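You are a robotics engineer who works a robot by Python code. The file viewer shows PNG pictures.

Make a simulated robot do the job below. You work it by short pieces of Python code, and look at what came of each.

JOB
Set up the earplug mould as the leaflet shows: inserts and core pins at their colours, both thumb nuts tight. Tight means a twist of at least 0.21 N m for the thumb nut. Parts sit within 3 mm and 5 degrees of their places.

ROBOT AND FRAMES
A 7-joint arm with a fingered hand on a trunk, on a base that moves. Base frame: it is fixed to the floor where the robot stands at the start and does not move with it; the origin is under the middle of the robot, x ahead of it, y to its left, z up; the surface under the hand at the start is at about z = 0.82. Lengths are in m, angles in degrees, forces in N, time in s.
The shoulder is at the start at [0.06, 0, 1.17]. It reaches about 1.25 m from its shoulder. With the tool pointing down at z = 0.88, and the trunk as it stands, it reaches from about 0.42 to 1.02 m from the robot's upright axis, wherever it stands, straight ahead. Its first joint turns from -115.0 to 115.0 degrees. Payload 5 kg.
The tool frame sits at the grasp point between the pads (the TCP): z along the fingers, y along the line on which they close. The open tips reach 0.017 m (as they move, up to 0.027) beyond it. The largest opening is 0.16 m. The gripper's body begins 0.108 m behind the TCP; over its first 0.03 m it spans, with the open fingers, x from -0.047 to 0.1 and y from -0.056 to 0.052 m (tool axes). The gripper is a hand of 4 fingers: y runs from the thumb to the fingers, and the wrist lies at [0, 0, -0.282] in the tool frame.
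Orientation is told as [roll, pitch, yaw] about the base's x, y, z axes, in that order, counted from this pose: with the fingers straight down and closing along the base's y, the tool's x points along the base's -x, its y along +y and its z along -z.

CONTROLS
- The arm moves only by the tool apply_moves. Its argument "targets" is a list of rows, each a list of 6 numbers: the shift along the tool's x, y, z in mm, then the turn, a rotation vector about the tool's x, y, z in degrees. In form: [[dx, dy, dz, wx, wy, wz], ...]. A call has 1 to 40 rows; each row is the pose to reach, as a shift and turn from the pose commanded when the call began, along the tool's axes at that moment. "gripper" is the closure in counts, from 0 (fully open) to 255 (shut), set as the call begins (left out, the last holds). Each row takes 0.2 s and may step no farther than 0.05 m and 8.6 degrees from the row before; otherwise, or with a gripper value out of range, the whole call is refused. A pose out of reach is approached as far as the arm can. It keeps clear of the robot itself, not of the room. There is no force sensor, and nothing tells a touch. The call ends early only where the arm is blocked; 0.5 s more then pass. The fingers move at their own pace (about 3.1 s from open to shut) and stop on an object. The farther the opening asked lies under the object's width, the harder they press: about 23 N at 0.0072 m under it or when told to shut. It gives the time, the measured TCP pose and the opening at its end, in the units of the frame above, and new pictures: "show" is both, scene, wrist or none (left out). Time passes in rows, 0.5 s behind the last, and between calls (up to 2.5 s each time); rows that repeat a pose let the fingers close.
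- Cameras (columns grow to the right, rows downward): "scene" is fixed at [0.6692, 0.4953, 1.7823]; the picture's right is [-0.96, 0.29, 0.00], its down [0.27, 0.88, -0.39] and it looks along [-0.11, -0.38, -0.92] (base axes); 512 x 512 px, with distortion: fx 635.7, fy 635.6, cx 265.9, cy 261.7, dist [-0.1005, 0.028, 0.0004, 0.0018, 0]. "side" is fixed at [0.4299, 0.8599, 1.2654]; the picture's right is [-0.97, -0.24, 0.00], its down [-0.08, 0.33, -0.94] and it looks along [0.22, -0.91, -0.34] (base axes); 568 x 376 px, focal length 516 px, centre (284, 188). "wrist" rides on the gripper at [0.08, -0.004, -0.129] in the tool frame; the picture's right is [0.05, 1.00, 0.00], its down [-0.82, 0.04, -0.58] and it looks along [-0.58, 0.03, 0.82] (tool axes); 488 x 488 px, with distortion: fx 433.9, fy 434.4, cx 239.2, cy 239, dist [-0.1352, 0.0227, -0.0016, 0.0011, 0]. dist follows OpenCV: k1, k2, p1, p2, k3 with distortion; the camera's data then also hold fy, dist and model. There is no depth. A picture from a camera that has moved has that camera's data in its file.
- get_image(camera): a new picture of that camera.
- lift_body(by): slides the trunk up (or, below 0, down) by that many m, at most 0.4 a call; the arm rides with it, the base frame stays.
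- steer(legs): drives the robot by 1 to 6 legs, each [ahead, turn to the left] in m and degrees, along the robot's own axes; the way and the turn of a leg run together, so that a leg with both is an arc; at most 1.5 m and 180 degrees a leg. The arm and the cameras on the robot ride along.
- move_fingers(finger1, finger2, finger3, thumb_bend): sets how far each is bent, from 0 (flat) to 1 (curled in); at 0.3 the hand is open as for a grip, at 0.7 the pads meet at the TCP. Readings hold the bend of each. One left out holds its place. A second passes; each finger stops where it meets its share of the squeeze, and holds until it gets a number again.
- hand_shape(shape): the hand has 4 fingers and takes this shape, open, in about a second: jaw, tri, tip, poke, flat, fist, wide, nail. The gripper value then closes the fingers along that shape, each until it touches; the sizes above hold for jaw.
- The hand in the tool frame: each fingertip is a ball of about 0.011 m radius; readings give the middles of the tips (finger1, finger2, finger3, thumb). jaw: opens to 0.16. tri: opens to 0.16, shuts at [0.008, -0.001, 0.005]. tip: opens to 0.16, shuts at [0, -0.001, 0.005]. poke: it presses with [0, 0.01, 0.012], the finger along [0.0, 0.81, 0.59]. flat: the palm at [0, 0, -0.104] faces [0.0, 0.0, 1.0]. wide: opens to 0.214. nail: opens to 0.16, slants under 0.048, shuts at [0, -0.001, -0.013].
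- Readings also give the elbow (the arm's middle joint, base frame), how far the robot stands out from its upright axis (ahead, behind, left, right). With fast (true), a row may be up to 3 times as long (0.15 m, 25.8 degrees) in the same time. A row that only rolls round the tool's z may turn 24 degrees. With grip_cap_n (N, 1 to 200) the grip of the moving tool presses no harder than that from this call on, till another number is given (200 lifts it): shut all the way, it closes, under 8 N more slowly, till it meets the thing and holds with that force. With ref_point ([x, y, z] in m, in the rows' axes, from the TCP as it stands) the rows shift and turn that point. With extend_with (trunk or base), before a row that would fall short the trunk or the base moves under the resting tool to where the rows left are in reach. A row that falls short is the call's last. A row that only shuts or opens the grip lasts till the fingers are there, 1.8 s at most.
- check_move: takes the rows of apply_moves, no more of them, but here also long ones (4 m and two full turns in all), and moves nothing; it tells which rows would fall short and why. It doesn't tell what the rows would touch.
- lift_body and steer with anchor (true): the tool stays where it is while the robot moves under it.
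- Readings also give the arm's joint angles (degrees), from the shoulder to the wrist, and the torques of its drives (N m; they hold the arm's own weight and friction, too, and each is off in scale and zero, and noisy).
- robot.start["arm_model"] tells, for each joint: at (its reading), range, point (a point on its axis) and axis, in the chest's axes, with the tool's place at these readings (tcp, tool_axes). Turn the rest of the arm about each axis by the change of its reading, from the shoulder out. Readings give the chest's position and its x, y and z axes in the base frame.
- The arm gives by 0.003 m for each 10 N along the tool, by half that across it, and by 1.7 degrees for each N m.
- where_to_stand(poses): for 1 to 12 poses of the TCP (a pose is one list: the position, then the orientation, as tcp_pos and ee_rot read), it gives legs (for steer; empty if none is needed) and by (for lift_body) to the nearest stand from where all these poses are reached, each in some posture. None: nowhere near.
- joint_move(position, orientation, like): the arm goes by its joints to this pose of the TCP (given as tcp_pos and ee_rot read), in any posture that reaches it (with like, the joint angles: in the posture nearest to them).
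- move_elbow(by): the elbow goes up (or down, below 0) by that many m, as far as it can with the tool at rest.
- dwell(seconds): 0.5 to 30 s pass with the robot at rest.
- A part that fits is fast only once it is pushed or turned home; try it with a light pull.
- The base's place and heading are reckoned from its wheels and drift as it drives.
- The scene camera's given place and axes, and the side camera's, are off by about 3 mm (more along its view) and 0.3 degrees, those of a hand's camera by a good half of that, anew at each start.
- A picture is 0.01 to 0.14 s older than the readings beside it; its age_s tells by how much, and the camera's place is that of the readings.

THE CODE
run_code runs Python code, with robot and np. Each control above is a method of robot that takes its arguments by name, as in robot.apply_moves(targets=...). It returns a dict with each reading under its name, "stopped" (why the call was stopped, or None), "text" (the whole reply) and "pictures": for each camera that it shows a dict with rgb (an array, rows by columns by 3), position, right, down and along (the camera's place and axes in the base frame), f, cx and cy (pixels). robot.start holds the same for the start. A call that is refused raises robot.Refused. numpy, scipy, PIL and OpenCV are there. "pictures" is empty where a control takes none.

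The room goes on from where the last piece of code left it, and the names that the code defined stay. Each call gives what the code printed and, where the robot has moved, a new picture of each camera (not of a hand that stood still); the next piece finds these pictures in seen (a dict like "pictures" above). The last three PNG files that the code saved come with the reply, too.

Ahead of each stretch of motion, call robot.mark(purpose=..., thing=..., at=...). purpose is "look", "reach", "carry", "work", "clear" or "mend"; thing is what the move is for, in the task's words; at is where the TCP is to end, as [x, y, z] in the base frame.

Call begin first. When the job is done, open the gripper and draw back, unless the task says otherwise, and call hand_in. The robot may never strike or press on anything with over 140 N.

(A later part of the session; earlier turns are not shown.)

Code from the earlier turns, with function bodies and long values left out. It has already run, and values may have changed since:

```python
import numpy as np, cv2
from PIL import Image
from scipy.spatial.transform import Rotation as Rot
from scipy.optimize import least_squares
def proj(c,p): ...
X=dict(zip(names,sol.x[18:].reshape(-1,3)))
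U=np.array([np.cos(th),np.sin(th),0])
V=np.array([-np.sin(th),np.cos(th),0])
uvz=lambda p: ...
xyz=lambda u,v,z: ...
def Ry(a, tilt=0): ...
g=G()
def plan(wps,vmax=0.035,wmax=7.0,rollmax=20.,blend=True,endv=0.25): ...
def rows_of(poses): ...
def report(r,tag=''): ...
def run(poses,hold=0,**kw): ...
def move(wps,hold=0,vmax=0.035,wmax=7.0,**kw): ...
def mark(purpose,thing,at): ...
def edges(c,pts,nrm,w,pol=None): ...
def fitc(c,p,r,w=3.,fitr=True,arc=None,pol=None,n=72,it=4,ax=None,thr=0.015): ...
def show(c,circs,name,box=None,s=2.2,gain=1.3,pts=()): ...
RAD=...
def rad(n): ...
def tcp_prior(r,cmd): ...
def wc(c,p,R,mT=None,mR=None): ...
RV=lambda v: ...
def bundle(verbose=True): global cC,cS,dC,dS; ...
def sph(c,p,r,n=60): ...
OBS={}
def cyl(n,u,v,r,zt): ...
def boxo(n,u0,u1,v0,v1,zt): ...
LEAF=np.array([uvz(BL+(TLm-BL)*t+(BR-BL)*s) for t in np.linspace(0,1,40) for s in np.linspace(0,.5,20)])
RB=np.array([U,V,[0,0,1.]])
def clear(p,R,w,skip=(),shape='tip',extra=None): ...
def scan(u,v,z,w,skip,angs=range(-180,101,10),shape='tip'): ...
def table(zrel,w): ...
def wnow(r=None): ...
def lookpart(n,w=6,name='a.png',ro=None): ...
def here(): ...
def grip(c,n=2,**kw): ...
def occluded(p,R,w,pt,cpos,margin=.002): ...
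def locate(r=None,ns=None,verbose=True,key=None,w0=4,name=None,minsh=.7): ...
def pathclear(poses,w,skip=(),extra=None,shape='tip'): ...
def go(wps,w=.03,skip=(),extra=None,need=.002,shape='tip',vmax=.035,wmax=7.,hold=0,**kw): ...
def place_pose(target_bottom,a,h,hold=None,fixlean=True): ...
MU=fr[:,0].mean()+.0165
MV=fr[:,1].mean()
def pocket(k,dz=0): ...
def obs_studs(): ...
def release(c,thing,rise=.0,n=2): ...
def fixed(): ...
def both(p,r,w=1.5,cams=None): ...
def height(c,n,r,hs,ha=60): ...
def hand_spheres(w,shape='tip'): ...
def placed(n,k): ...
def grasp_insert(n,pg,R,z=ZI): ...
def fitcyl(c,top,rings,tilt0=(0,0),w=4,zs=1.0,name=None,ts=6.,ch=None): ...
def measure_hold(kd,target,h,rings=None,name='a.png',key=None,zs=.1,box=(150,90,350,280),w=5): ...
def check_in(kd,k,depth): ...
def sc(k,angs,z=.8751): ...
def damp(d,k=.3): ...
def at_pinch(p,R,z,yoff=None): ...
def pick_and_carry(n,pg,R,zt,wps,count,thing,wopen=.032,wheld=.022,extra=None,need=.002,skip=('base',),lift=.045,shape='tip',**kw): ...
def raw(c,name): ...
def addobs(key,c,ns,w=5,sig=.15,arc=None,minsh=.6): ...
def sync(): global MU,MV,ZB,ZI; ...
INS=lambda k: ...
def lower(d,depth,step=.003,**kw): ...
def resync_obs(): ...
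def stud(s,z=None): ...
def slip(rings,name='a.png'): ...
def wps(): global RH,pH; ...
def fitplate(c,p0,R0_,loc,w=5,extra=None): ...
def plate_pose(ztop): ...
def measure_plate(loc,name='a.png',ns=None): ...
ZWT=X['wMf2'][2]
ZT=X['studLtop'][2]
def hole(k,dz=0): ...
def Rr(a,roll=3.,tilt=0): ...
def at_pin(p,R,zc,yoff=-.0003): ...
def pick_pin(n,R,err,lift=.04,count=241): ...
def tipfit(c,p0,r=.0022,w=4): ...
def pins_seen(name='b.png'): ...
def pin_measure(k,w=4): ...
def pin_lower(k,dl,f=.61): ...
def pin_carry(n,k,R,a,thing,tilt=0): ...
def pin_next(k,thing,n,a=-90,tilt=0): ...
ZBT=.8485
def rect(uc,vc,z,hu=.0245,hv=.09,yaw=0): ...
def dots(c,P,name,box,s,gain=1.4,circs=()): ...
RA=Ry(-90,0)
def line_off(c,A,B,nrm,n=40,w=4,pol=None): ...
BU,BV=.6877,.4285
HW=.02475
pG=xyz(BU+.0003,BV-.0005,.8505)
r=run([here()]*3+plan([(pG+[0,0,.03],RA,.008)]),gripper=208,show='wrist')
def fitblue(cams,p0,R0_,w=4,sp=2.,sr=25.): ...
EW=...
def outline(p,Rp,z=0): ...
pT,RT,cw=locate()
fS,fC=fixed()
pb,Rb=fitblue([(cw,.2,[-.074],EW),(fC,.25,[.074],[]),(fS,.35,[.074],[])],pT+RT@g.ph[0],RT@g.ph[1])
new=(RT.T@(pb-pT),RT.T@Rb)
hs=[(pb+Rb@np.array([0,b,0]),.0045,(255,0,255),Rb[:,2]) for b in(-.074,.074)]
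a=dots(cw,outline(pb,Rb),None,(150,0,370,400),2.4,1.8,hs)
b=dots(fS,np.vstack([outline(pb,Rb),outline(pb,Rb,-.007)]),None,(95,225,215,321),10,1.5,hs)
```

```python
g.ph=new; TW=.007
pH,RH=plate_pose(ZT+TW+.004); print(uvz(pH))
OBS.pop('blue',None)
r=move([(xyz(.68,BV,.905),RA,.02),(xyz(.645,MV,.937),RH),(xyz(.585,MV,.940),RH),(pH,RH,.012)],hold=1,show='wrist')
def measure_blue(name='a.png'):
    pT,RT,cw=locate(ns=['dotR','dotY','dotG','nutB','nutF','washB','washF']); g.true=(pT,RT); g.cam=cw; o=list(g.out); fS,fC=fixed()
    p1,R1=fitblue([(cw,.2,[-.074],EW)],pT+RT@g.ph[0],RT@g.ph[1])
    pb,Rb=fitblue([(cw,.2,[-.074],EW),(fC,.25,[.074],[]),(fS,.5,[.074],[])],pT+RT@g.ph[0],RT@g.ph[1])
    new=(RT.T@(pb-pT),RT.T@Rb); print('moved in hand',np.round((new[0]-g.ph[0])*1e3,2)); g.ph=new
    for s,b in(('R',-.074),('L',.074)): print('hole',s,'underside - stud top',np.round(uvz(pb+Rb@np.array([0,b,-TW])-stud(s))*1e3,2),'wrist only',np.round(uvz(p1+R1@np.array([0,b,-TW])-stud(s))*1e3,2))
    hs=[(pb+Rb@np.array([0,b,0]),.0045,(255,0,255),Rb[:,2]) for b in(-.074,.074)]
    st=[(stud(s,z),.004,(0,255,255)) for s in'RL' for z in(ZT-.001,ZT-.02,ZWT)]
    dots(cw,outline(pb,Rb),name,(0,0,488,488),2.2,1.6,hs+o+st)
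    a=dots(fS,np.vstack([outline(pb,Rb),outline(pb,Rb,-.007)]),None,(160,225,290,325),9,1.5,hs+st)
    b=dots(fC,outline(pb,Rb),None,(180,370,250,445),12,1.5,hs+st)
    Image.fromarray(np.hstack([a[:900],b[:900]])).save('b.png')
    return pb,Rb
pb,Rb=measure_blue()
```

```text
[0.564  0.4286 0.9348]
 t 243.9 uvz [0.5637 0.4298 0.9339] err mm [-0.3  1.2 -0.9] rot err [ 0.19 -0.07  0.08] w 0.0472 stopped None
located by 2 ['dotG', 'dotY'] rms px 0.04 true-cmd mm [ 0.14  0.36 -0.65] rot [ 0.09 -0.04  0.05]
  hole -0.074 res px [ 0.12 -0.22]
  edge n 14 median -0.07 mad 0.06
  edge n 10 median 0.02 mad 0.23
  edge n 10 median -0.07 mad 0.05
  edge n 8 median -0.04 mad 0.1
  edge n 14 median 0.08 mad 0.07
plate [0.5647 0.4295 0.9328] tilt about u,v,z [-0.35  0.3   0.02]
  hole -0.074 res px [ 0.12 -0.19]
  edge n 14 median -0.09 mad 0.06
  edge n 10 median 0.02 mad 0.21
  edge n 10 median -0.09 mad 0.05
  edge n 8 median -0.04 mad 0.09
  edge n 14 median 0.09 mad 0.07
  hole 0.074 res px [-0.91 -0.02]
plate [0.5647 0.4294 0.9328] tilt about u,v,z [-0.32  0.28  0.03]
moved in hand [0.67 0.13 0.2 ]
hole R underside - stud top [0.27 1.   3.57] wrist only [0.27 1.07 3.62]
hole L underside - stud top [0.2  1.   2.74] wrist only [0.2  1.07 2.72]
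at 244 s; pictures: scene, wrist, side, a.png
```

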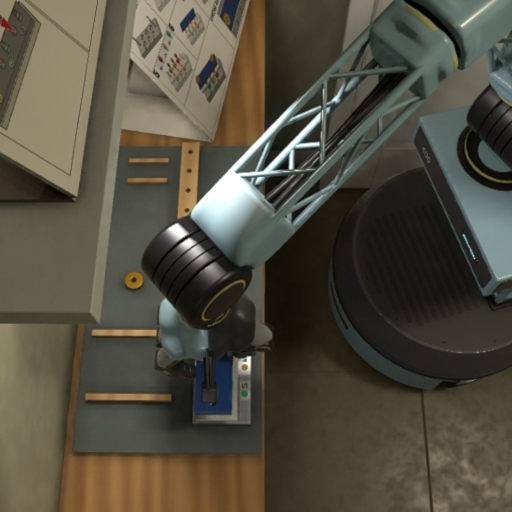

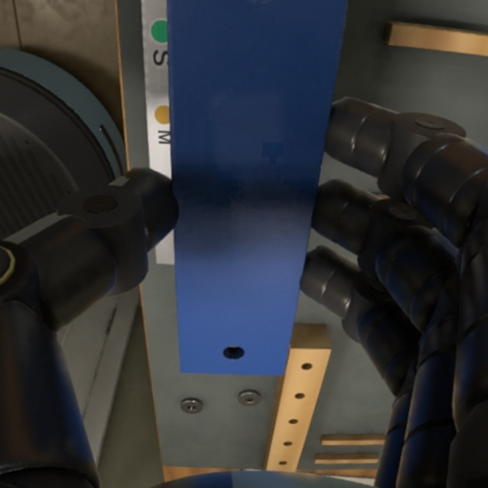

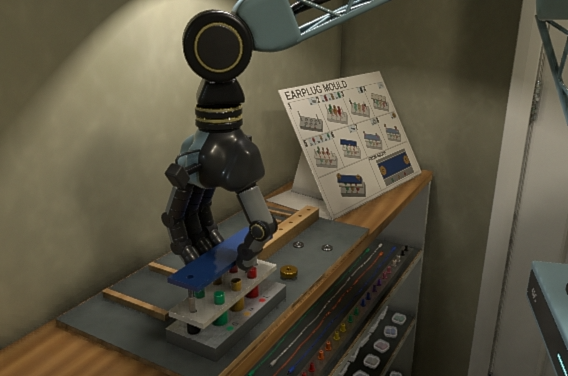

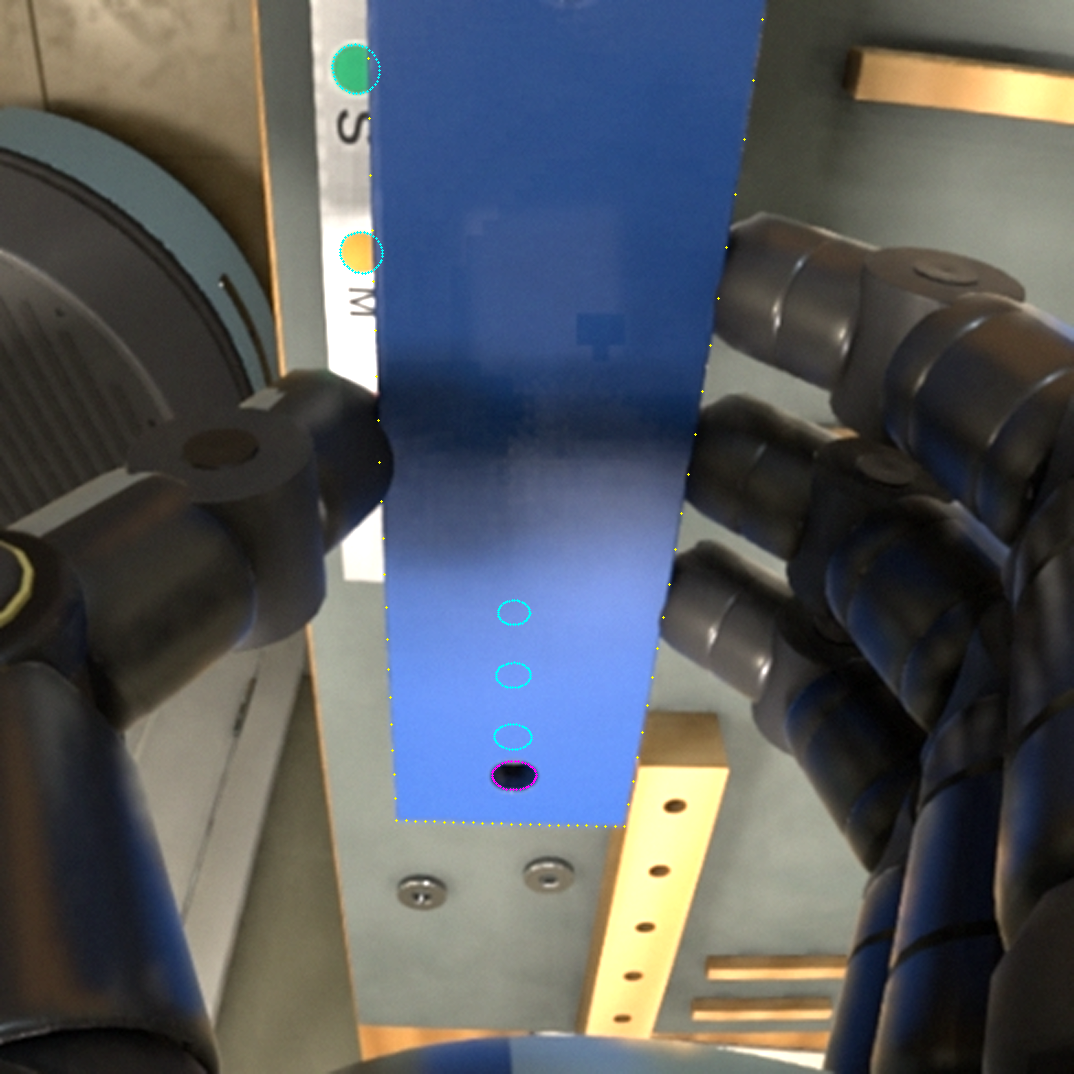

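```python
fS,fC=fixed()
def P_(a,b,z=0): return pb+Rb@np.array([a,b,z])
for nm,cc in(('scene',fC),('side',fS)):
    for en,A,B,n_ in(('Lend',P_(-.022,.09),P_(.022,.09),V),('front',P_(-HW,.045),P_(-HW,.088),-U),('back',P_(HW,.065),P_(HW,.088),U),('Lend low',P_(-.022,.09,-TW),P_(.022,.09,-TW),V),('front low',P_(-HW,.045,-TW),P_(-HW,.088,-TW),-U)):
        o,s=line_off(cc,A,B,n_,n=10,w=1.5,pol=[.6,.2,-.8]); print(nm,en,np.round(o,1),np.round(np.median(s),3))
hs=[(pb+Rb@np.array([0,b,0]),.0045,(255,0,255),Rb[:,2]) for b in(-.074,.074)]
st=[(stud(s,z),.004,(0,255,255)) for s in'RL' for z in(ZT-.001,ZT-.02,ZWT)]
a=dots(fS,np.vstack([outline(pb,Rb),outline(pb,Rb,-.007)]),None,(160,225,270,325),9,1.8,hs+st)
b=dots(fC,outline(pb,Rb),None,(185,355,255,430),12,1.5,hs+st)
Image.fromarray(np.hstack([a[:900],b[:900]])).save('c.png')
```

```text
scene Lend [-0.5 -0.5 -0.5 -0.4 -0.4 -0.4 -0.4 -0.2 -0.3 -0.2] 0.045
scene front [0.7 0.6 0.4 0.3 0.4 0.4 0.3 0.4 0.4 0.4] 0.048
scene back [-0.4 -0.5 -0.5 -0.5 -0.4 -0.3 -0.2 -0.2 -0.3 -0.5] 0.04
scene Lend low [-1.3 -1.3 -1.3 -1.3 -1.3 -1.3 -1.3 -1.3 -1.3 -1.3] 0.043
scene front low [ 0.4  0.1 -0.  -0.1  0.1 -0.  -0.1  0.1 -0.1  0. ] 0.049
side Lend [-0.7 -0.5 -0.1 -0.2 -0.4 -0.2 -0.   0.4  0.7  3. ] 0.02
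side front [ 2.9  2.9  1.4  1.9  2.4  1.9  1.4  2.8  0.8 -0.3] 0.011
side back [-1.9 -2.1 -2.1 -1.9 -1.5 -0.8 -0.3 -0.5 -0.4 -0.3] 0.058
side Lend low [-0.7 -0.3 -0.6 -0.6 -0.4 -0.5 -0.1 -0.1 -0.1 -0.1] 0.022
side front low [1.4 1.7 1.4 1.4 1.3 1.3 1.4 1.4 0.8 0.6] 0.038
at 244 s; pictures: c.png
```

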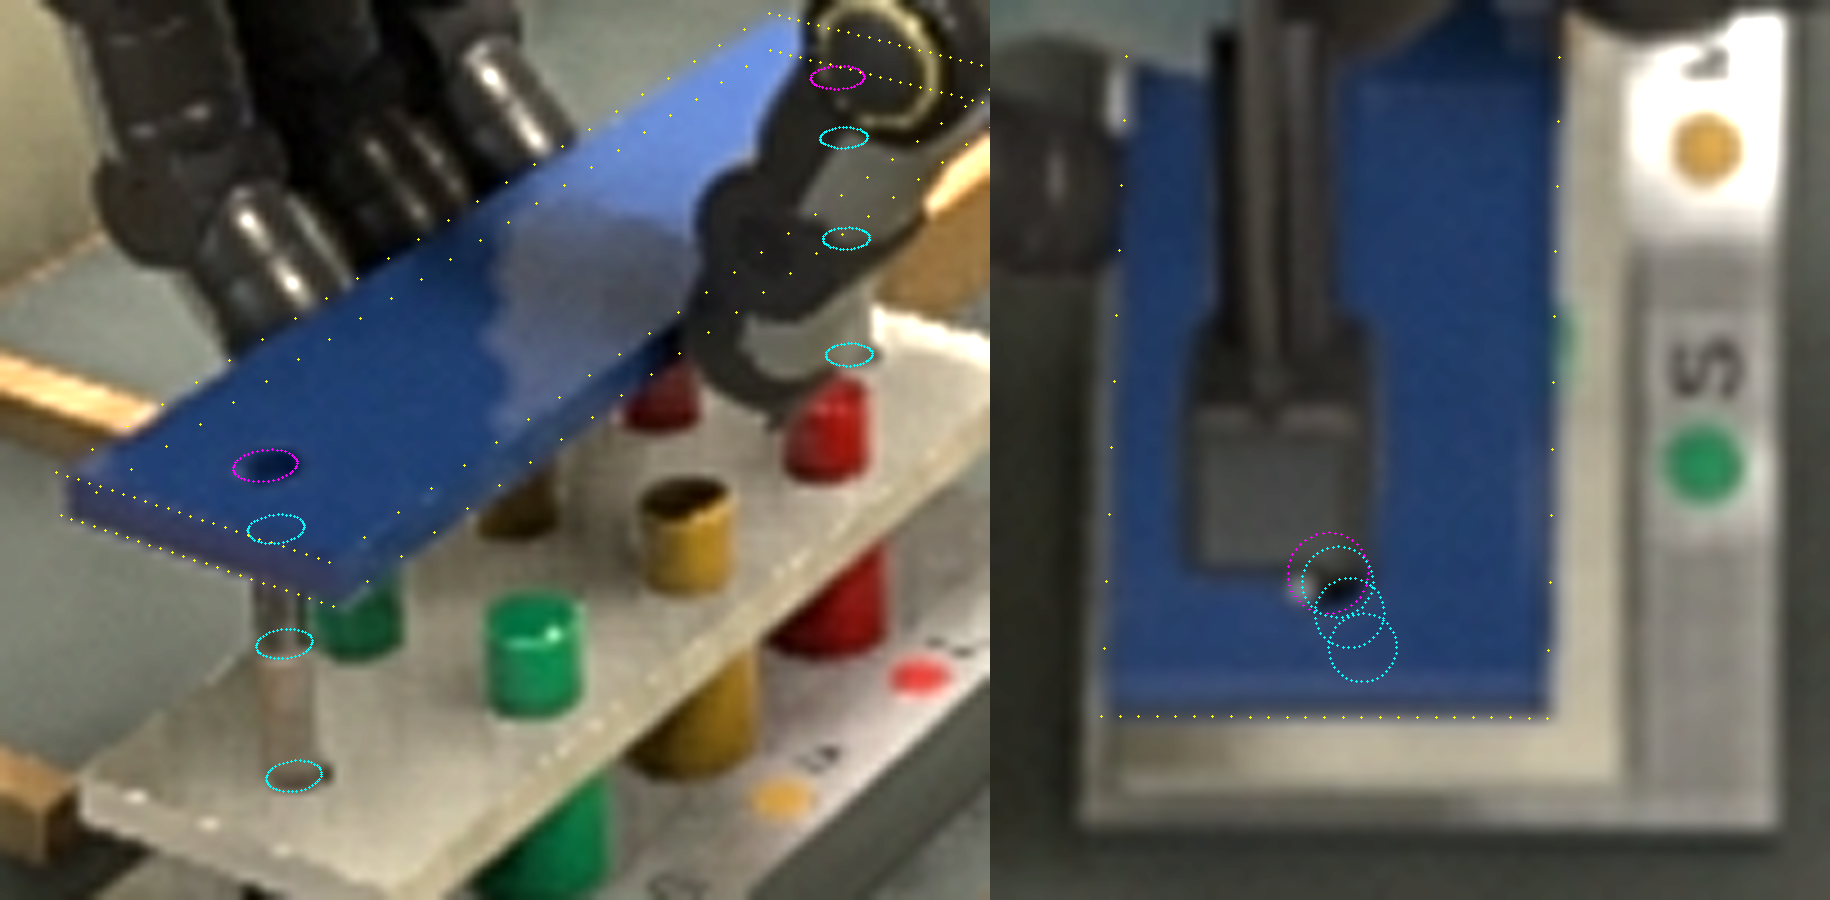

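```python
d=xyz(0,.0005,0); d[2]=.003
q0=proj(g.cam,pb+Rb@np.array([0,-.074,0]))
r=lower(d,.009,show='wrist')
pb,Rb=measure_blue('c.png')
```

```text
t 245.3 uvz [0.5647 0.4286 0.9229] err mm [0.8 0.5 0.1] rot err [0.22 0.03 0.08] w 0.0472 stopped None
located by 2 ['dotG', 'dotY'] rms px 0.06 true-cmd mm [ 0.11  0.18 -0.14] rot [0.11 0.02 0.07]
  hole -0.074 res px [0.2 0. ]
  edge n 14 median -0.02 mad 0.06
  edge n 10 median 0.02 mad 0.22
  edge n 10 median -0.03 mad 0.04
  edge n 8 median 0.03 mad 0.05
  edge n 14 median 0.01 mad 0.08
plate [0.5646 0.4286 0.9213] tilt about u,v,z [-0.23  0.4   0.03]
  hole -0.074 res px [0.2 0. ]
  edge n 14 median -0.02 mad 0.06
  edge n 10 median 0.02 mad 0.22
  edge n 10 median -0.03 mad 0.04
  edge n 8 median 0.03 mad 0.05
  edge n 14 median 0.01 mad 0.08
plate [0.5646 0.4286 0.9213] tilt about u,v,z [-0.23  0.4   0.03]
moved in hand [-0.05 -0.02 -0.03]
hole R underside - stud top [ 0.21  0.27 -8.  ] wrist only [ 0.21  0.27 -8.  ]
hole L underside - stud top [ 0.12  0.27 -8.61] wrist only [ 0.12  0.27 -8.61]
at 245 s; pictures: scene, wrist, side, c.png
```

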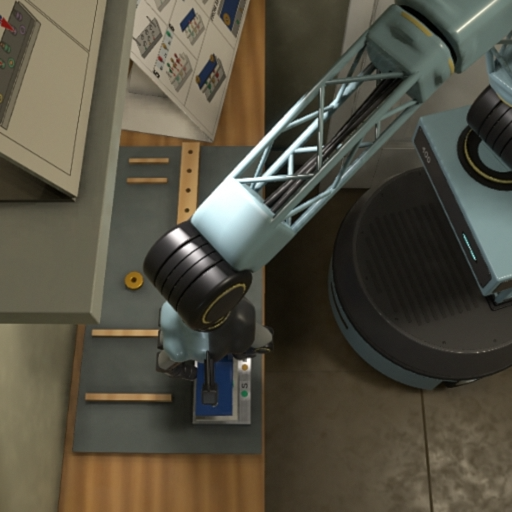

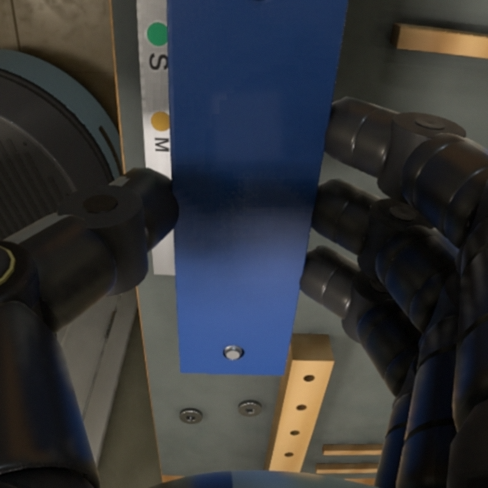

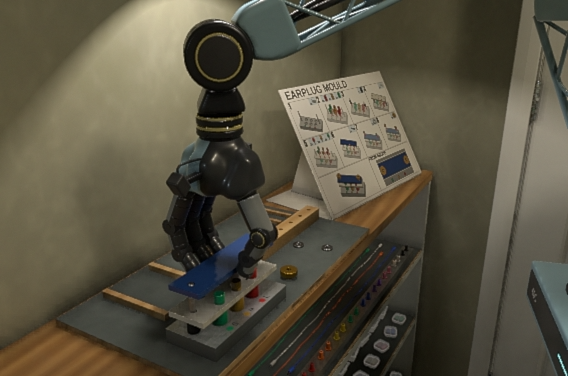

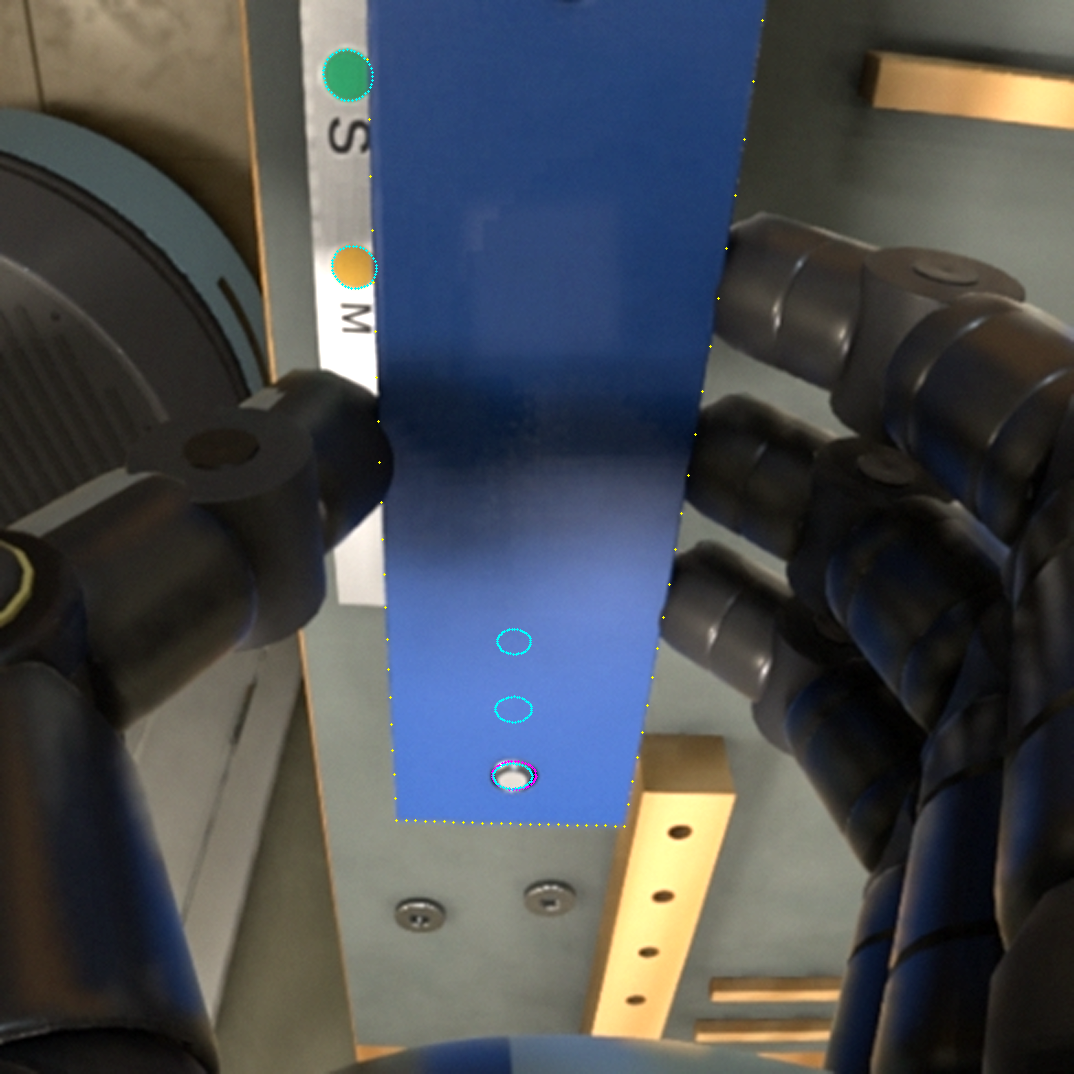

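```python
r=move([(g.p-[0,0,.0205],g.R,.005)],show='wrist')
pb,Rb=measure_blue('c.png')
for p,Rm_,q in g.log:
    if q['shape']=='tip': print(q['time_s'],q['grip_width'],np.round(np.array(q['fingertips'])[:,1:]*1e3).astype(int).tolist(),q['bend'])
```

```text
t 247.0 uvz [0.5638 0.4282 0.9052] err mm [-0.1  0.1  2.9] rot err [ 0.09 -0.04  0.08] w 0.044 stopped None
located by 2 ['dotG', 'dotY'] rms px 0.06 true-cmd mm [0.06 0.21 1.76] rot [ 0.05 -0.02  0.05]
  hole -0.074 res px [-1.71 -0.  ]
  edge n 14 median 0.1 mad 0.06
  edge n 10 median -0.03 mad 0.08
  edge n 10 median 0.03 mad 0.06
  edge n 8 median -0.02 mad 0.08
  edge n 12 median 0.01 mad 0.07
plate [0.564  0.4283 0.9023] tilt about u,v,z [-0.04  0.01  0.15]
  hole -0.074 res px [-1.71 -0.  ]
  edge n 14 median 0.1 mad 0.06
  edge n 10 median -0.03 mad 0.08
  edge n 10 median 0.03 mad 0.06
  edge n 8 median -0.02 mad 0.08
  edge n 12 median 0.01 mad 0.07
plate [0.564  0.4283 0.9023] tilt about u,v,z [-0.04  0.01  0.15]
moved in hand [-0.41 -0.52  0.43]
hole R underside - stud top [ -0.16  -0.08 -27.29] wrist only [ -0.16  -0.08 -27.29]
hole L underside - stud top [ -0.54  -0.08 -27.4 ] wrist only [ -0.54  -0.08 -27.4 ]
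5.4 0.1601 [[121, -12], [90, 6], [121, -12], [-94, 4]] [0.05, 0.3, 0.05, 0.24]
8.2 0.1601 [[125, -16], [90, 6], [125, -15], [-94, 4]] [0.01, 0.3, 0.01, 0.3]
10.7 0.0436 [[125, -16], [30, 6], [125, -15], [-38, 4]] [0.01, 0.6, 0.01, 0.58]
12.4 0.031 [[121, -11], [26, 6], [121, -11], [-28, 4]] [0.04, 0.62, 0.04, 0.63]
13.4 0.0308 [[124, -13], [26, 6], [121, -11], [-28, 4]] [0.02, 0.62, 0.04, 0.63]
14.5 0.0176 [[122, -12], [20, 6], [117, -8], [-20, 4]] [0.04, 0.65, 0.07, 0.66]
18.7 0.0165 [[102, 2], [20, 6], [95, 4], [-19, 3]] [0.19, 0.65, 0.27, 0.67]
20.1 0.0165 [[102, 2], [20, 6], [95, 4], [-19, 3]] [0.19, 0.65, 0.27, 0.67]
20.8 0.0191 [[102, 2], [22, 6], [95, 4], [-20, 5]] [0.2, 0.64, 0.27, 0.66]
24.1 0.0318 [[125, -15], [27, 7], [124, -16], [-30, 4]] [0.01, 0.62, 0.02, 0.62]
25.1 0.0318 [[125, -15], [27, 7], [124, -16], [-30, 4]] [0.01, 0.62, 0.02, 0.62]
26.4 0.0191 [[114, -6], [19, 7], [115, -7], [-20, 3]] [0.11, 0.66, 0.1, 0.65]
30.0 0.0187 [[95, 4], [19, 7], [95, 5], [-20, 3]] [0.27, 0.66, 0.27, 0.66]
31.4 0.0187 [[95, 4], [19, 7], [95, 5], [-20, 3]] [0.27, 0.66, 0.27, 0.66]
32.3 0.0222 [[95, 4], [22, 6], [95, 5], [-21, 4]] [0.27, 0.64, 0.27, 0.65]
35.6 0.0324 [[125, -15], [26, 6], [122, -13], [-28, 4]] [0.01, 0.62, 0.02, 0.62]
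36.8 0.0324 [[125, -15], [26, 6], [122, -13], [-28, 4]] [0.01, 0.62, 0.02, 0.62]
39.3 0.019 [[101, 2], [18, 6], [103, 2], [-20, 4]] [0.22, 0.66, 0.18, 0.65]
42.9 0.0191 [[94, 6], [18, 6], [108, -1], [-20, 4]] [0.27, 0.66, 0.15, 0.65]
44.4 0.0191 [[94, 6], [18, 6], [108, -1], [-20, 4]] [0.27, 0.66, 0.15, 0.65]
46.1 0.029 [[123, -13], [25, 7], [121, -11], [-27, 5]] [0.03, 0.63, 0.04, 0.62]
50.1 0.0306 [[125, -15], [26, 8], [123, -12], [-29, 4]] [0.01, 0.62, 0.02, 0.62]
51.1 0.0306 [[125, -15], [26, 8], [123, -12], [-29, 4]] [0.01, 0.62, 0.02, 0.62]
58.0 0.0177 [[106, -1], [18, 7], [105, 1], [-23, 4]] [0.18, 0.66, 0.18, 0.65]
59.6 0.0177 [[106, -1], [18, 7], [105, 1], [-23, 4]] [0.18, 0.66, 0.18, 0.65]
61.3 0.0312 [[125, -15], [26, 6], [124, -13], [-28, 4]] [0.01, 0.63, 0.02, 0.62]
66.5 0.0322 [[125, -15], [26, 6], [125, -14], [-28, 4]] [0.01, 0.62, 0.01, 0.62]
67.6 0.0322 [[125, -15], [26, 6], [125, -14], [-28, 4]] [0.01, 0.62, 0.01, 0.62]
72.7 0.0188 [[94, 5], [19, 6], [97, 4], [-20, 4]] [0.27, 0.66, 0.25, 0.66]
74.2 0.0188 [[94, 5], [19, 6], [97, 4], [-20, 4]] [0.27, 0.66, 0.25, 0.66]
75.9 0.03 [[121, -12], [25, 6], [123, -13], [-28, 3]] [0.03, 0.63, 0.03, 0.62]
79.8 0.0324 [[123, -13], [27, 5], [124, -15], [-28, 4]] [0.02, 0.62, 0.02, 0.62]
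80.9 0.0324 [[123, -13], [27, 5], [124, -15], [-28, 4]] [0.02, 0.62, 0.02, 0.62]
86.1 0.0194 [[94, 5], [18, 4], [104, 2], [-21, 4]] [0.27, 0.66, 0.19, 0.65]
87.5 0.0194 [[94, 5], [18, 4], [104, 2], [-21, 4]] [0.27, 0.66, 0.19, 0.65]
89.2 0.0276 [[122, -13], [23, 7], [123, -13], [-26, 4]] [0.04, 0.64, 0.03, 0.63]
92.5 0.0281 [[125, -13], [24, 6], [125, -15], [-26, 4]] [0.01, 0.63, 0.02, 0.63]
93.5 0.0281 [[125, -13], [24, 6], [125, -15], [-26, 4]] [0.01, 0.63, 0.02, 0.63]
98.8 0.0158 [[94, 5], [17, 5], [95, 5], [-18, 3]] [0.27, 0.67, 0.26, 0.66]
100.4 0.0158 [[94, 5], [17, 5], [95, 5], [-18, 3]] [0.27, 0.67, 0.26, 0.66]
102.1 0.0157 [[94, 5], [17, 5], [95, 5], [-18, 3]] [0.27, 0.67, 0.26, 0.66]
103.8 0.0304 [[124, -14], [25, 6], [123, -13], [-27, 4]] [0.01, 0.63, 0.03, 0.62]
106.8 0.0308 [[123, -13], [25, 6], [125, -15], [-27, 4]] [0.02, 0.63, 0.01, 0.62]
107.9 0.0308 [[123, -13], [25, 6], [125, -15], [-27, 4]] [0.02, 0.63, 0.01, 0.62]
111.6 0.0152 [[103, 2], [16, 6], [94, 5], [-18, 2]] [0.18, 0.68, 0.27, 0.66]
113.2 0.0152 [[102, 2], [16, 6], [94, 5], [-18, 2]] [0.18, 0.68, 0.27, 0.66]
114.9 0.0153 [[102, 2], [16, 6], [94, 5], [-18, 2]] [0.19, 0.68, 0.27, 0.66]
116.6 0.0299 [[123, -13], [26, 6], [125, -14], [-28, 4]] [0.02, 0.63, 0.03, 0.62]
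118.1 0.03 [[124, -15], [26, 6], [124, -15], [-28, 4]] [0.02, 0.63, 0.02, 0.62]
150.1 0.1601 [[120, -12], [90, 7], [117, -9], [-89, 6]] [0.06, 0.3, 0.09, 0.31]
154.2 0.0251 [[124, -14], [23, 5], [119, -11], [-25, 5]] [0.02, 0.64, 0.06, 0.63]
155.3 0.0251 [[124, -14], [23, 5], [124, -12], [-25, 5]] [0.02, 0.64, 0.02, 0.63]
157.6 0.0133 [[99, 3], [14, 5], [98, 3], [-18, 3]] [0.23, 0.69, 0.25, 0.67]
159.6 0.0127 [[94, 5], [15, 6], [94, 4], [-18, 3]] [0.27, 0.68, 0.27, 0.67]
161.5 0.0127 [[94, 5], [15, 6], [94, 4], [-18, 3]] [0.27, 0.68, 0.27, 0.67]
163.2 0.0287 [[124, -14], [23, 6], [124, -13], [-29, 4]] [0.02, 0.64, 0.02, 0.62]
165.7 0.0253 [[124, -15], [23, 6], [124, -13], [-26, 6]] [0.01, 0.64, 0.02, 0.64]
166.7 0.0253 [[124, -15], [23, 6], [124, -13], [-26, 6]] [0.01, 0.64, 0.02, 0.64]
170.6 0.0113 [[105, -2], [16, 6], [106, 0], [-18, 4]] [0.18, 0.68, 0.18, 0.67]
172.5 0.0113 [[106, -2], [16, 6], [106, -3], [-18, 4]] [0.18, 0.68, 0.17, 0.67]
174.4 0.0271 [[123, -13], [23, 6], [125, -15], [-28, 4]] [0.02, 0.64, 0.01, 0.62]
176.9 0.0252 [[121, -13], [23, 6], [125, -15], [-25, 4]] [0.02, 0.64, 0.01, 0.63]
177.9 0.0252 [[121, -13], [23, 6], [125, -15], [-25, 4]] [0.02, 0.64, 0.01, 0.63]
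182.3 0.0118 [[96, 4], [13, 6], [94, 4], [-18, 4]] [0.27, 0.68, 0.28, 0.67]
184.1 0.0117 [[96, 4], [13, 6], [94, 4], [-18, 3]] [0.27, 0.68, 0.28, 0.66]
185.8 0.0246 [[124, -15], [22, 7], [124, -14], [-25, 4]] [0.03, 0.64, 0.03, 0.63]
189.1 0.0246 [[124, -15], [23, 8], [125, -15], [-25, 4]] [0.02, 0.64, 0.02, 0.63]
190.4 0.0246 [[124, -15], [23, 8], [125, -15], [-25, 4]] [0.02, 0.64, 0.02, 0.63]
194.9 0.0111 [[108, -2], [17, 7], [106, -1], [-19, 4]] [0.17, 0.67, 0.18, 0.67]
196.8 0.0108 [[99, 2], [15, 7], [99, 4], [-18, 2]] [0.24, 0.67, 0.24, 0.67]
198.2 0.0238 [[122, -11], [23, 7], [121, -12], [-25, 4]] [0.04, 0.64, 0.05, 0.64]
201.5 0.0233 [[124, -14], [23, 7], [124, -15], [-25, 5]] [0.01, 0.64, 0.02, 0.64]
202.7 0.0233 [[124, -14], [23, 7], [124, -15], [-25, 5]] [0.01, 0.64, 0.02, 0.64]
207.3 0.0115 [[95, 4], [15, 6], [95, 5], [-16, 4]] [0.27, 0.68, 0.27, 0.67]
209.0 0.0115 [[95, 4], [15, 6], [95, 5], [-16, 4]] [0.27, 0.68, 0.27, 0.67]
210.7 0.025 [[124, -14], [22, 6], [121, -12], [-25, 4]] [0.02, 0.64, 0.04, 0.64]
214.1 0.025 [[124, -14], [22, 6], [119, -10], [-25, 4]] [0.02, 0.64, 0.05, 0.64]
215.3 0.0251 [[124, -14], [22, 6], [119, -10], [-25, 4]] [0.02, 0.64, 0.05, 0.64]
220.3 0.0137 [[96, 5], [15, 6], [94, 5], [-19, 3]] [0.27, 0.68, 0.27, 0.66]
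222.1 0.0137 [[96, 5], [15, 6], [94, 5], [-19, 3]] [0.27, 0.68, 0.27, 0.66]
223.8 0.0248 [[102, 2], [21, 6], [103, 2], [-25, 3]] [0.21, 0.65, 0.21, 0.63]
225.9 0.0238 [[124, -15], [22, 6], [124, -15], [-25, 4]] [0.02, 0.64, 0.02, 0.64]
at 247 s; pictures: scene, wrist, side, c.png
```

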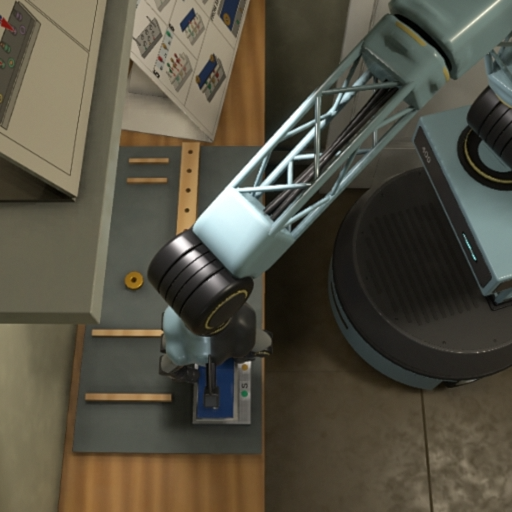

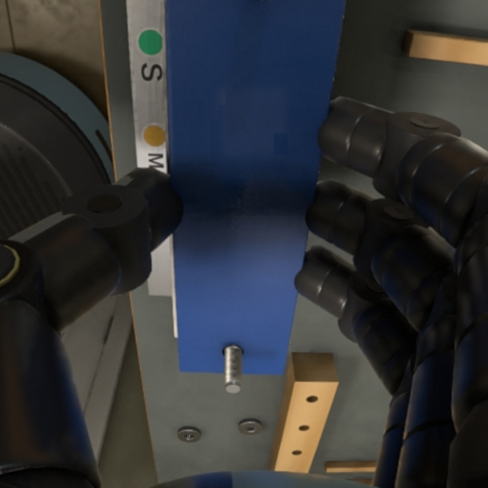

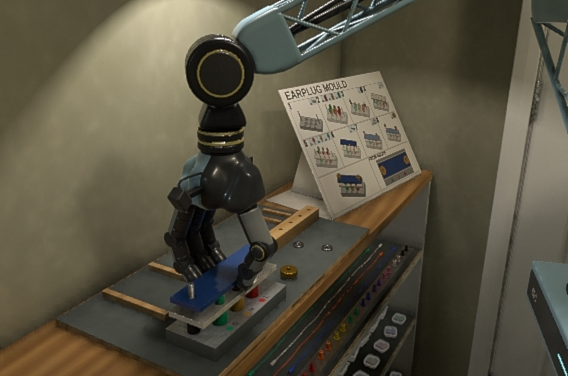

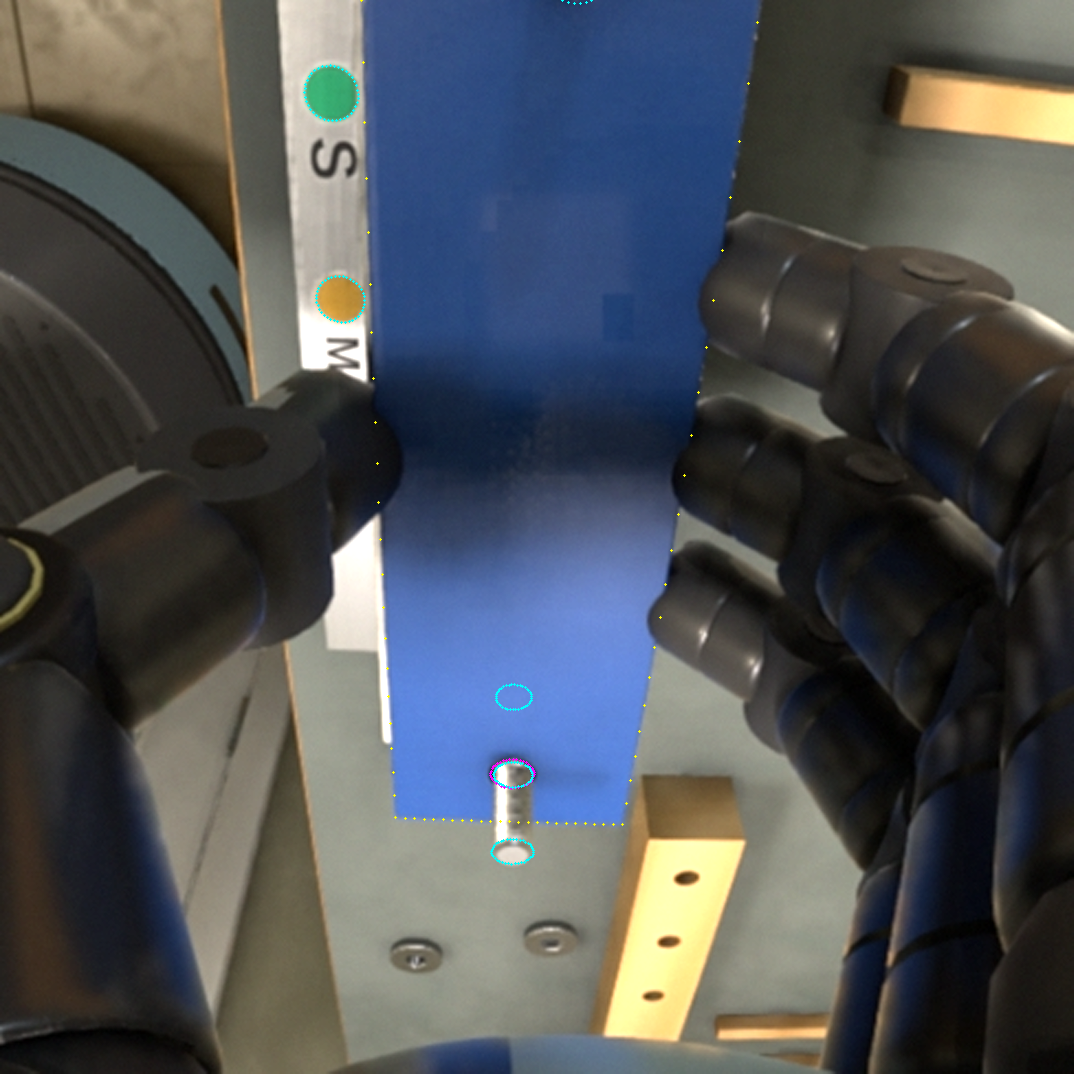

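```python
ZBL=.9023
boxo('blue',MU-.025,MU+.025,MV-.09,MV+.09,ZBL)
print(g.last["joints allow a turn about the tool's z of"],g.last['joint angles'])
print('LEAF',np.round(LEAF.min(0),3),np.round(LEAF.max(0),3)); lo=LEAF[LEAF[:,2]<.85]; print(np.round(lo[np.argsort(-lo[:,1])[:8]],3))
def chk(wps):
    poses=plan(wps,.2,40.)
    r=robot.check_move(targets=rows_of(poses)); return r
for a in(-185,-195,-205):
    r=chk([(xyz(.564,.42,.95),Ry(-90)),(xyz(.55,.25,.92),Ry(-150)),(xyz(.5344,.1555,.87),Ry(a)),(xyz(.5344,.1555,.833),Ry(a))]); print(a,r['text'][:600])
for p,Rm_,q in g.log[::12]: print(np.round(uvz(p),3),q['joint angles'],q["joints allow a turn about the tool's z of"], round(np.degrees(np.arctan2(-(Rm_[:,1]@U),Rm_[:,1]@V))))
```

```text
[70.0, -240.0] [-17.6, 20.9, 6.2, 95.3, -2.6, 63.5, 41.2]
LEAF [ 0.547 -0.195  0.824] [0.725 0.018 1.085]
[[0.586 0.018 0.824]
 [0.589 0.018 0.831]
 [0.593 0.017 0.837]
 [0.596 0.017 0.844]
 [0.584 0.008 0.824]
 [0.587 0.007 0.831]
 [0.591 0.007 0.837]
 [0.594 0.006 0.844]]
-185 every row is in reach
fingertips at the last pose, as now bent (base frame): [[0.573, -0.044, 0.827], [0.545, -0.033, 0.827], [0.517, -0.023, 0.828], [0.569, 0.026, 0.83]]
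-195 every row is in reach
fingertips at the last pose, as now bent (base frame): [[0.566, -0.047, 0.827], [0.54, -0.031, 0.827], [0.514, -0.016, 0.828], [0.574, 0.024, 0.83]]
-205 every row is in reach
fingertips at the last pose, as now bent (base frame): [[0.559, -0.047, 0.827], [0.536, -0.028, 0.827], [0.513, -0.008, 0.828], [0.579, 0.02, 0.83]]
Traceback (most recent call last):
  File "code102", line 10, in <module>
    for p,Rm_,q in g.log[::12]: print(np.round(uvz(p),3),q['joint angles'],q["joints allow a turn about the tool's z of"], round(np.degrees(np.arctan2(-(Rm_[:,1]@U),Rm_[:,1]@V))))
                                                                           ~^^^^^^^^^^^^^^^^^^^^^^^^^^^^^^^^^^^^^^^^^^^^^
KeyError: "joints allow a turn about the tool's z of"
at 247 s; pictures: scene, wrist, side
```

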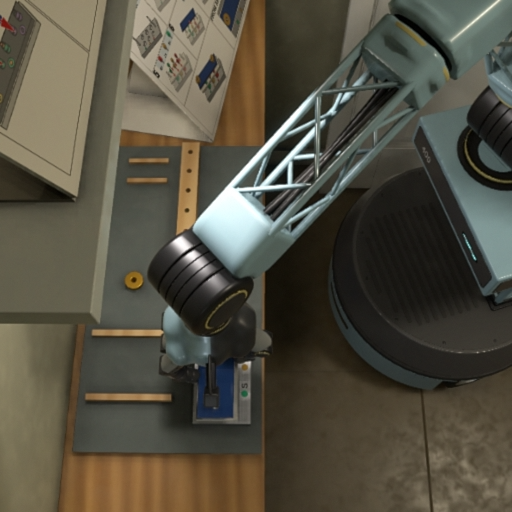

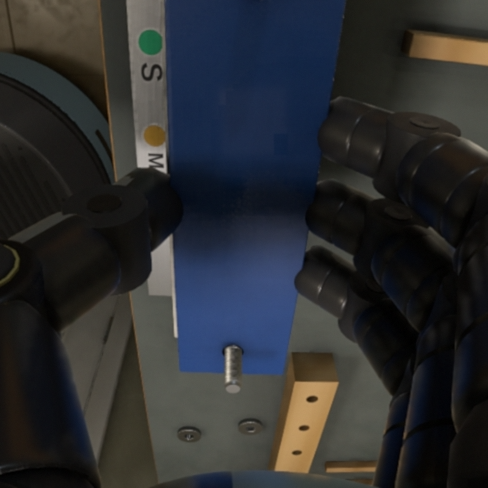

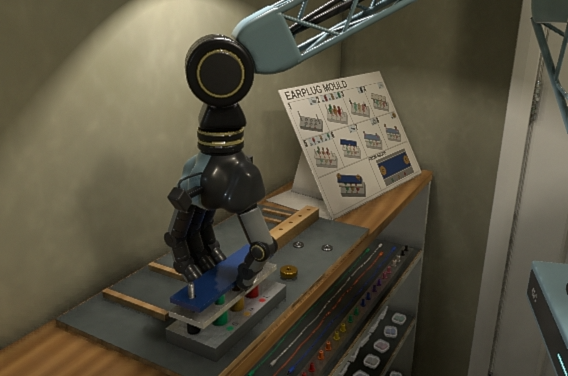

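```python
print(g.last['text'])
print(robot.start['arm_model'])
K="joints allow a turn about the tool's z of"
for p,Rm_,q in g.log[::9]: print(np.round(uvz(p),3),q['joint angles'],q.get(K), round(np.degrees(np.arctan2(-(Rm_[:,1]@U),Rm_[:,1]@V))),q['joint torques'][4:])
```

```text
time_s: 247.0
tcp_pos: [0.663, 0.2483, 0.9052]
ee_rot: [0.4, 0.0, -106.6]
grip_width: 0.044
shape: wide
bend: [0.6, 0.6, 0.6, 0.59]
fingertips: [[0.0301, 0.0316, 0.0059], [0.0002, 0.0308, 0.0062], [-0.03, 0.0319, 0.0056], [-0.0005, -0.0331, 0.0031]]
joint angles: [-17.6, 20.9, 6.2, 95.3, -2.6, 63.5, 41.2]
joint torques: [0.08, -30.06, -1.26, -13.28, -0.06, -0.26, -0.16]
elbow: [0.267, 0.0717, 1.3514]
joints allow a turn about the tool's z of: [70.0, -240.0]
trunk travel left (down, up): [-0.255, 0.735]
robot x, y, heading: [-0.0019, -0.0027, 0.1]
stands out: [0.75, 0.31, 0.355, 0.35]
chest position: [0.0002, -0.0005, 0.8992]
chest axes: [[1.0, 0.0, 0.0], [0.0, 1.0, -0.0001], [0.0, 0.0001, 1.0]]
{'at': [23.64, 12.32, 34.16, 119.15, -8.84, 50.96, -74.52], 'range': [[-112.0, 112.0], [-18.0, 155.0], [-147.0, 147.0], [2.0, 147.0], [-164.0, 164.0], [-115.0, 115.0], [-172.0, 172.0]], 'point': [[0.0599, -0.0001, -0.0999], [0.0599, -0.0001, 0.0001], [0.0892, -0.0129, 0.1464], [0.1992, -0.0346, 0.4802], [0.3372, -0.0032, 0.4204], [0.5717, 0.0619, 0.223], [0.5717, 0.0619, 0.153]], 'axis': [[0.0001, 0.0001, -1.0], [0.401, 0.9161, 0.0001], [0.1954, -0.0856, 0.977], [-0.1707, 0.978, 0.1199], [0.7482, 0.2078, -0.63], [-0.2672, 0.9636, 0.0005], [-0.0003, 0.0004, -1.0]], 'slides': [False, False, False, False, False, False, False], 'tcp': [0.5716, 0.062, -0.0587], 'tool_axes': [[-1.0, -0.0004, 0.0003], [-0.0004, 1.0, 0.0004], [-0.0003, 0.0004, -1.0]]}
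[0.53  0.223 1.111] [26.8, 1.3, 34.4, 95.1, -0.7, 83.9, -82.3] None 17 [-0.21, -0.48, -0.21]
[0.58  0.467 0.871] [-9.0, 26.6, 20.3, 92.7, -10.3, 60.5, -16.2] [120.0, -190.0] -25 [-0.28, -0.44, -0.13]
[0.656 0.169 0.911] [19.1, 18.0, 20.5, 100.1, -6.8, 63.2, -73.0] [260.0, -50.0] 3 [-0.17, -0.27, -0.05]
[0.696 0.133 0.889] [23.0, 22.8, 21.5, 96.5, -9.1, 62.8, -69.1] [260.0, -20.0] -3 [-0.22, -0.33, -0.17]
[0.549 0.427 0.877] [0.1, 22.7, 23.7, 99.1, 2.6, 59.9, -10.1] [190.0, -170.0] -43 [0.01, -0.42, -0.17]
[0.564 0.354 0.949] [-8.9, 14.2, 10.1, 99.5, -3.7, 65.5, 40.8] [130.0, -220.0] -94 [-0.11, -0.56, -0.12]
[0.546 0.43  0.933] [-1.1, 20.0, 29.2, 95.9, -11.7, 66.0, -38.8] [200.0, -150.0] -1 [-0.12, -0.38, -0.24]
[0.564 0.429 0.881] [-13.8, 22.2, 11.4, 96.9, -5.3, 61.0, 43.6] [90.0, -250.0] -90 [-0.22, -0.35, -0.15]
[0.581 0.428 0.902] [-13.5, 21.6, 11.2, 95.1, -6.8, 61.5, 43.6] [90.0, -240.0] -90 [-0.27, -0.27, -0.23]
[0.547 0.468 0.902] [-17.7, 21.5, 11.9, 95.4, -7.8, 61.1, 48.8] [70.0, -260.0] -90 [-0.34, -0.49, -0.12]
[0.547 0.387 0.923] [-7.3, 14.7, 15.1, 102.4, -3.5, 59.8, -6.6] [180.0, -180.0] -43 [-0.17, -0.43, -0.19]
[0.68  0.428 0.915] [-3.3, 29.7, 21.8, 82.6, -16.1, 65.4, -44.9] None 0 [-0.33, -0.44, -0.07]
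[0.564 0.428 0.902] [-17.6, 20.9, 6.2, 95.3, -2.6, 63.5, 41.2] [70.0, -240.0] -90 [-0.06, -0.26, -0.16]
at 247 s; pictures: none, as the robot has not moved
```

```python
mark('clear','blue plate',xyz(MU,MV,.95))
run([here()]*2,gripper=182)
RW=Ry(-200)
mark('reach','washer',xyz(.5344,.1555,.8325))
r=move([(xyz(MU,MV,.93),RA,.018),(xyz(MU,MV-.005,.955),Ry(-95)),(xyz(.55,.30,.955),Ry(-150)),(xyz(.54,.22,.93),Ry(-185)),(xyz(.535,.18,.905),RW)],wmax=8.4)
r=robot.hand_shape(shape='nail'); report(r); print(r['fingertips'])
poses=plan([(xyz(.5344,.1555,.852),RW,.0036)])
r=run(poses,gripper=205,show='wrist'); print(len(poses),r['fingertips'],r['bend'])
```

```text
t 248.5 uvz [0.5638 0.4296 0.9027] err mm [-0.2  1.5  0.4] rot err [0.25 0.12 0.08] w 0.0617 stopped None
 t 252.2 uvz [0.5347 0.1792 0.9041] err mm [-0.3 -0.8 -0.9] rot err [0.14 0.02 0.28] w 0.0615 stopped None
 t 253.1 uvz [0.5343 0.1795 0.9041] err mm [-0.7 -0.5 -0.9] rot err [0.14 0.02 0.28] w 0.1602 stopped None
[[0.0298, 0.1205, -0.0105], [-0.0001, 0.0912, 0.0068], [-0.0302, 0.1171, -0.0088], [-0.0004, -0.0891, 0.006]]
 t 256.9 uvz [0.5357 0.1557 0.8519] err mm [ 1.3  0.2 -0.1] rot err [0.2  0.1  0.28] w 0.0313 stopped None
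18 [[0.0307, 0.1222, -0.0124], [0.0001, 0.0261, -0.0113], [-0.0292, 0.1255, -0.0151], [0.0008, -0.0277, -0.0139]] [0.03, 0.67, 0.01, 0.52]
at 257 s; pictures: scene, wrist, side
```

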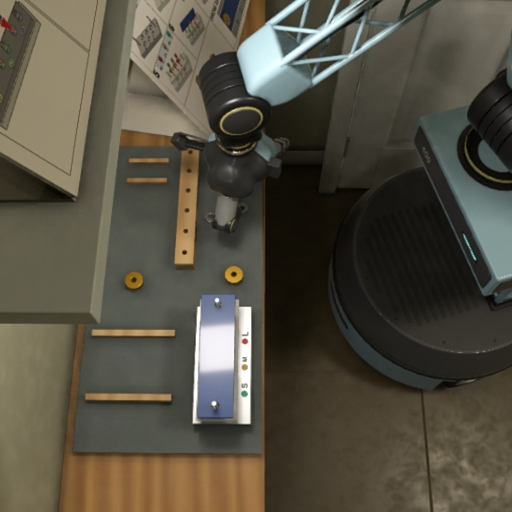

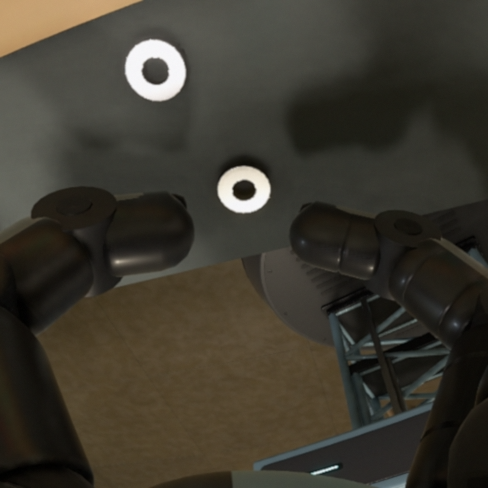

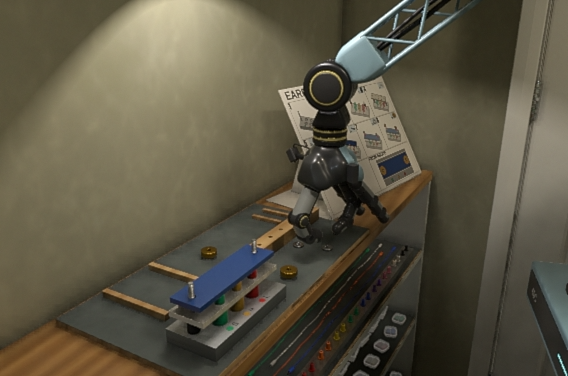

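```python
pT,RT,cw=locate(ns=['washB','washF']); g.true=(pT,RT); fS,fC=fixed()
print(X['washF'],uvz(X['washF']),RAD)
for n in('washF','washB'):
    for rr0 in(.0105,.00435):
        pp,rr,e,sh=fitc(cw,X[n],rr0,w=3); print(n,uvz(pp),round(rr*1e3,2),e,sh)
tips=[(pT+RT@np.array(t),.011,(255,255,0),cw['along']) for t in g.last['fingertips']]
a=show(cw,g.out+tips,None,(130,150,370,290),7,2.6); Image.fromarray(a).save('a.png')
b=show(fS,[(t[0],.011,(255,255,0),fS['along']) for t in tips],None,(275,195,395,265),14,2.0); Image.fromarray(b).save('b.png')
```

```text
located by 2 ['washB', 'washF'] rms px 0.14 true-cmd mm [ 1.21  0.7  -0.12] rot [0.1  0.02 0.3 ]
[ 0.5566 -0.0045  0.8318] [0.5344 0.1555 0.8318] {'grn': 0.005, 'yel': 0.006, 'red': 0.007, 'sp': 0.00465, 'wash': 0.0044, 'nut': 0.0042, 'pin': 0.0074, 'dot': 0.0048, 'p': 0.0116, 'w': 0.00375, 'b': 0.0043, 'stud': 0.003}
washF [0.5345 0.1556 0.8318] 10.32 0.12259880164531224 1.0
washF [0.5344 0.1555 0.8318] 4.5 0.08327305853068429 0.9722222222222222
washB [0.5868 0.1712 0.8319] 10.24 0.0983818867962506 1.0
washB [0.5868 0.1712 0.8319] 4.55 0.0966956717470451 0.9027777777777778
at 257 s; pictures: a.png, b.png
```

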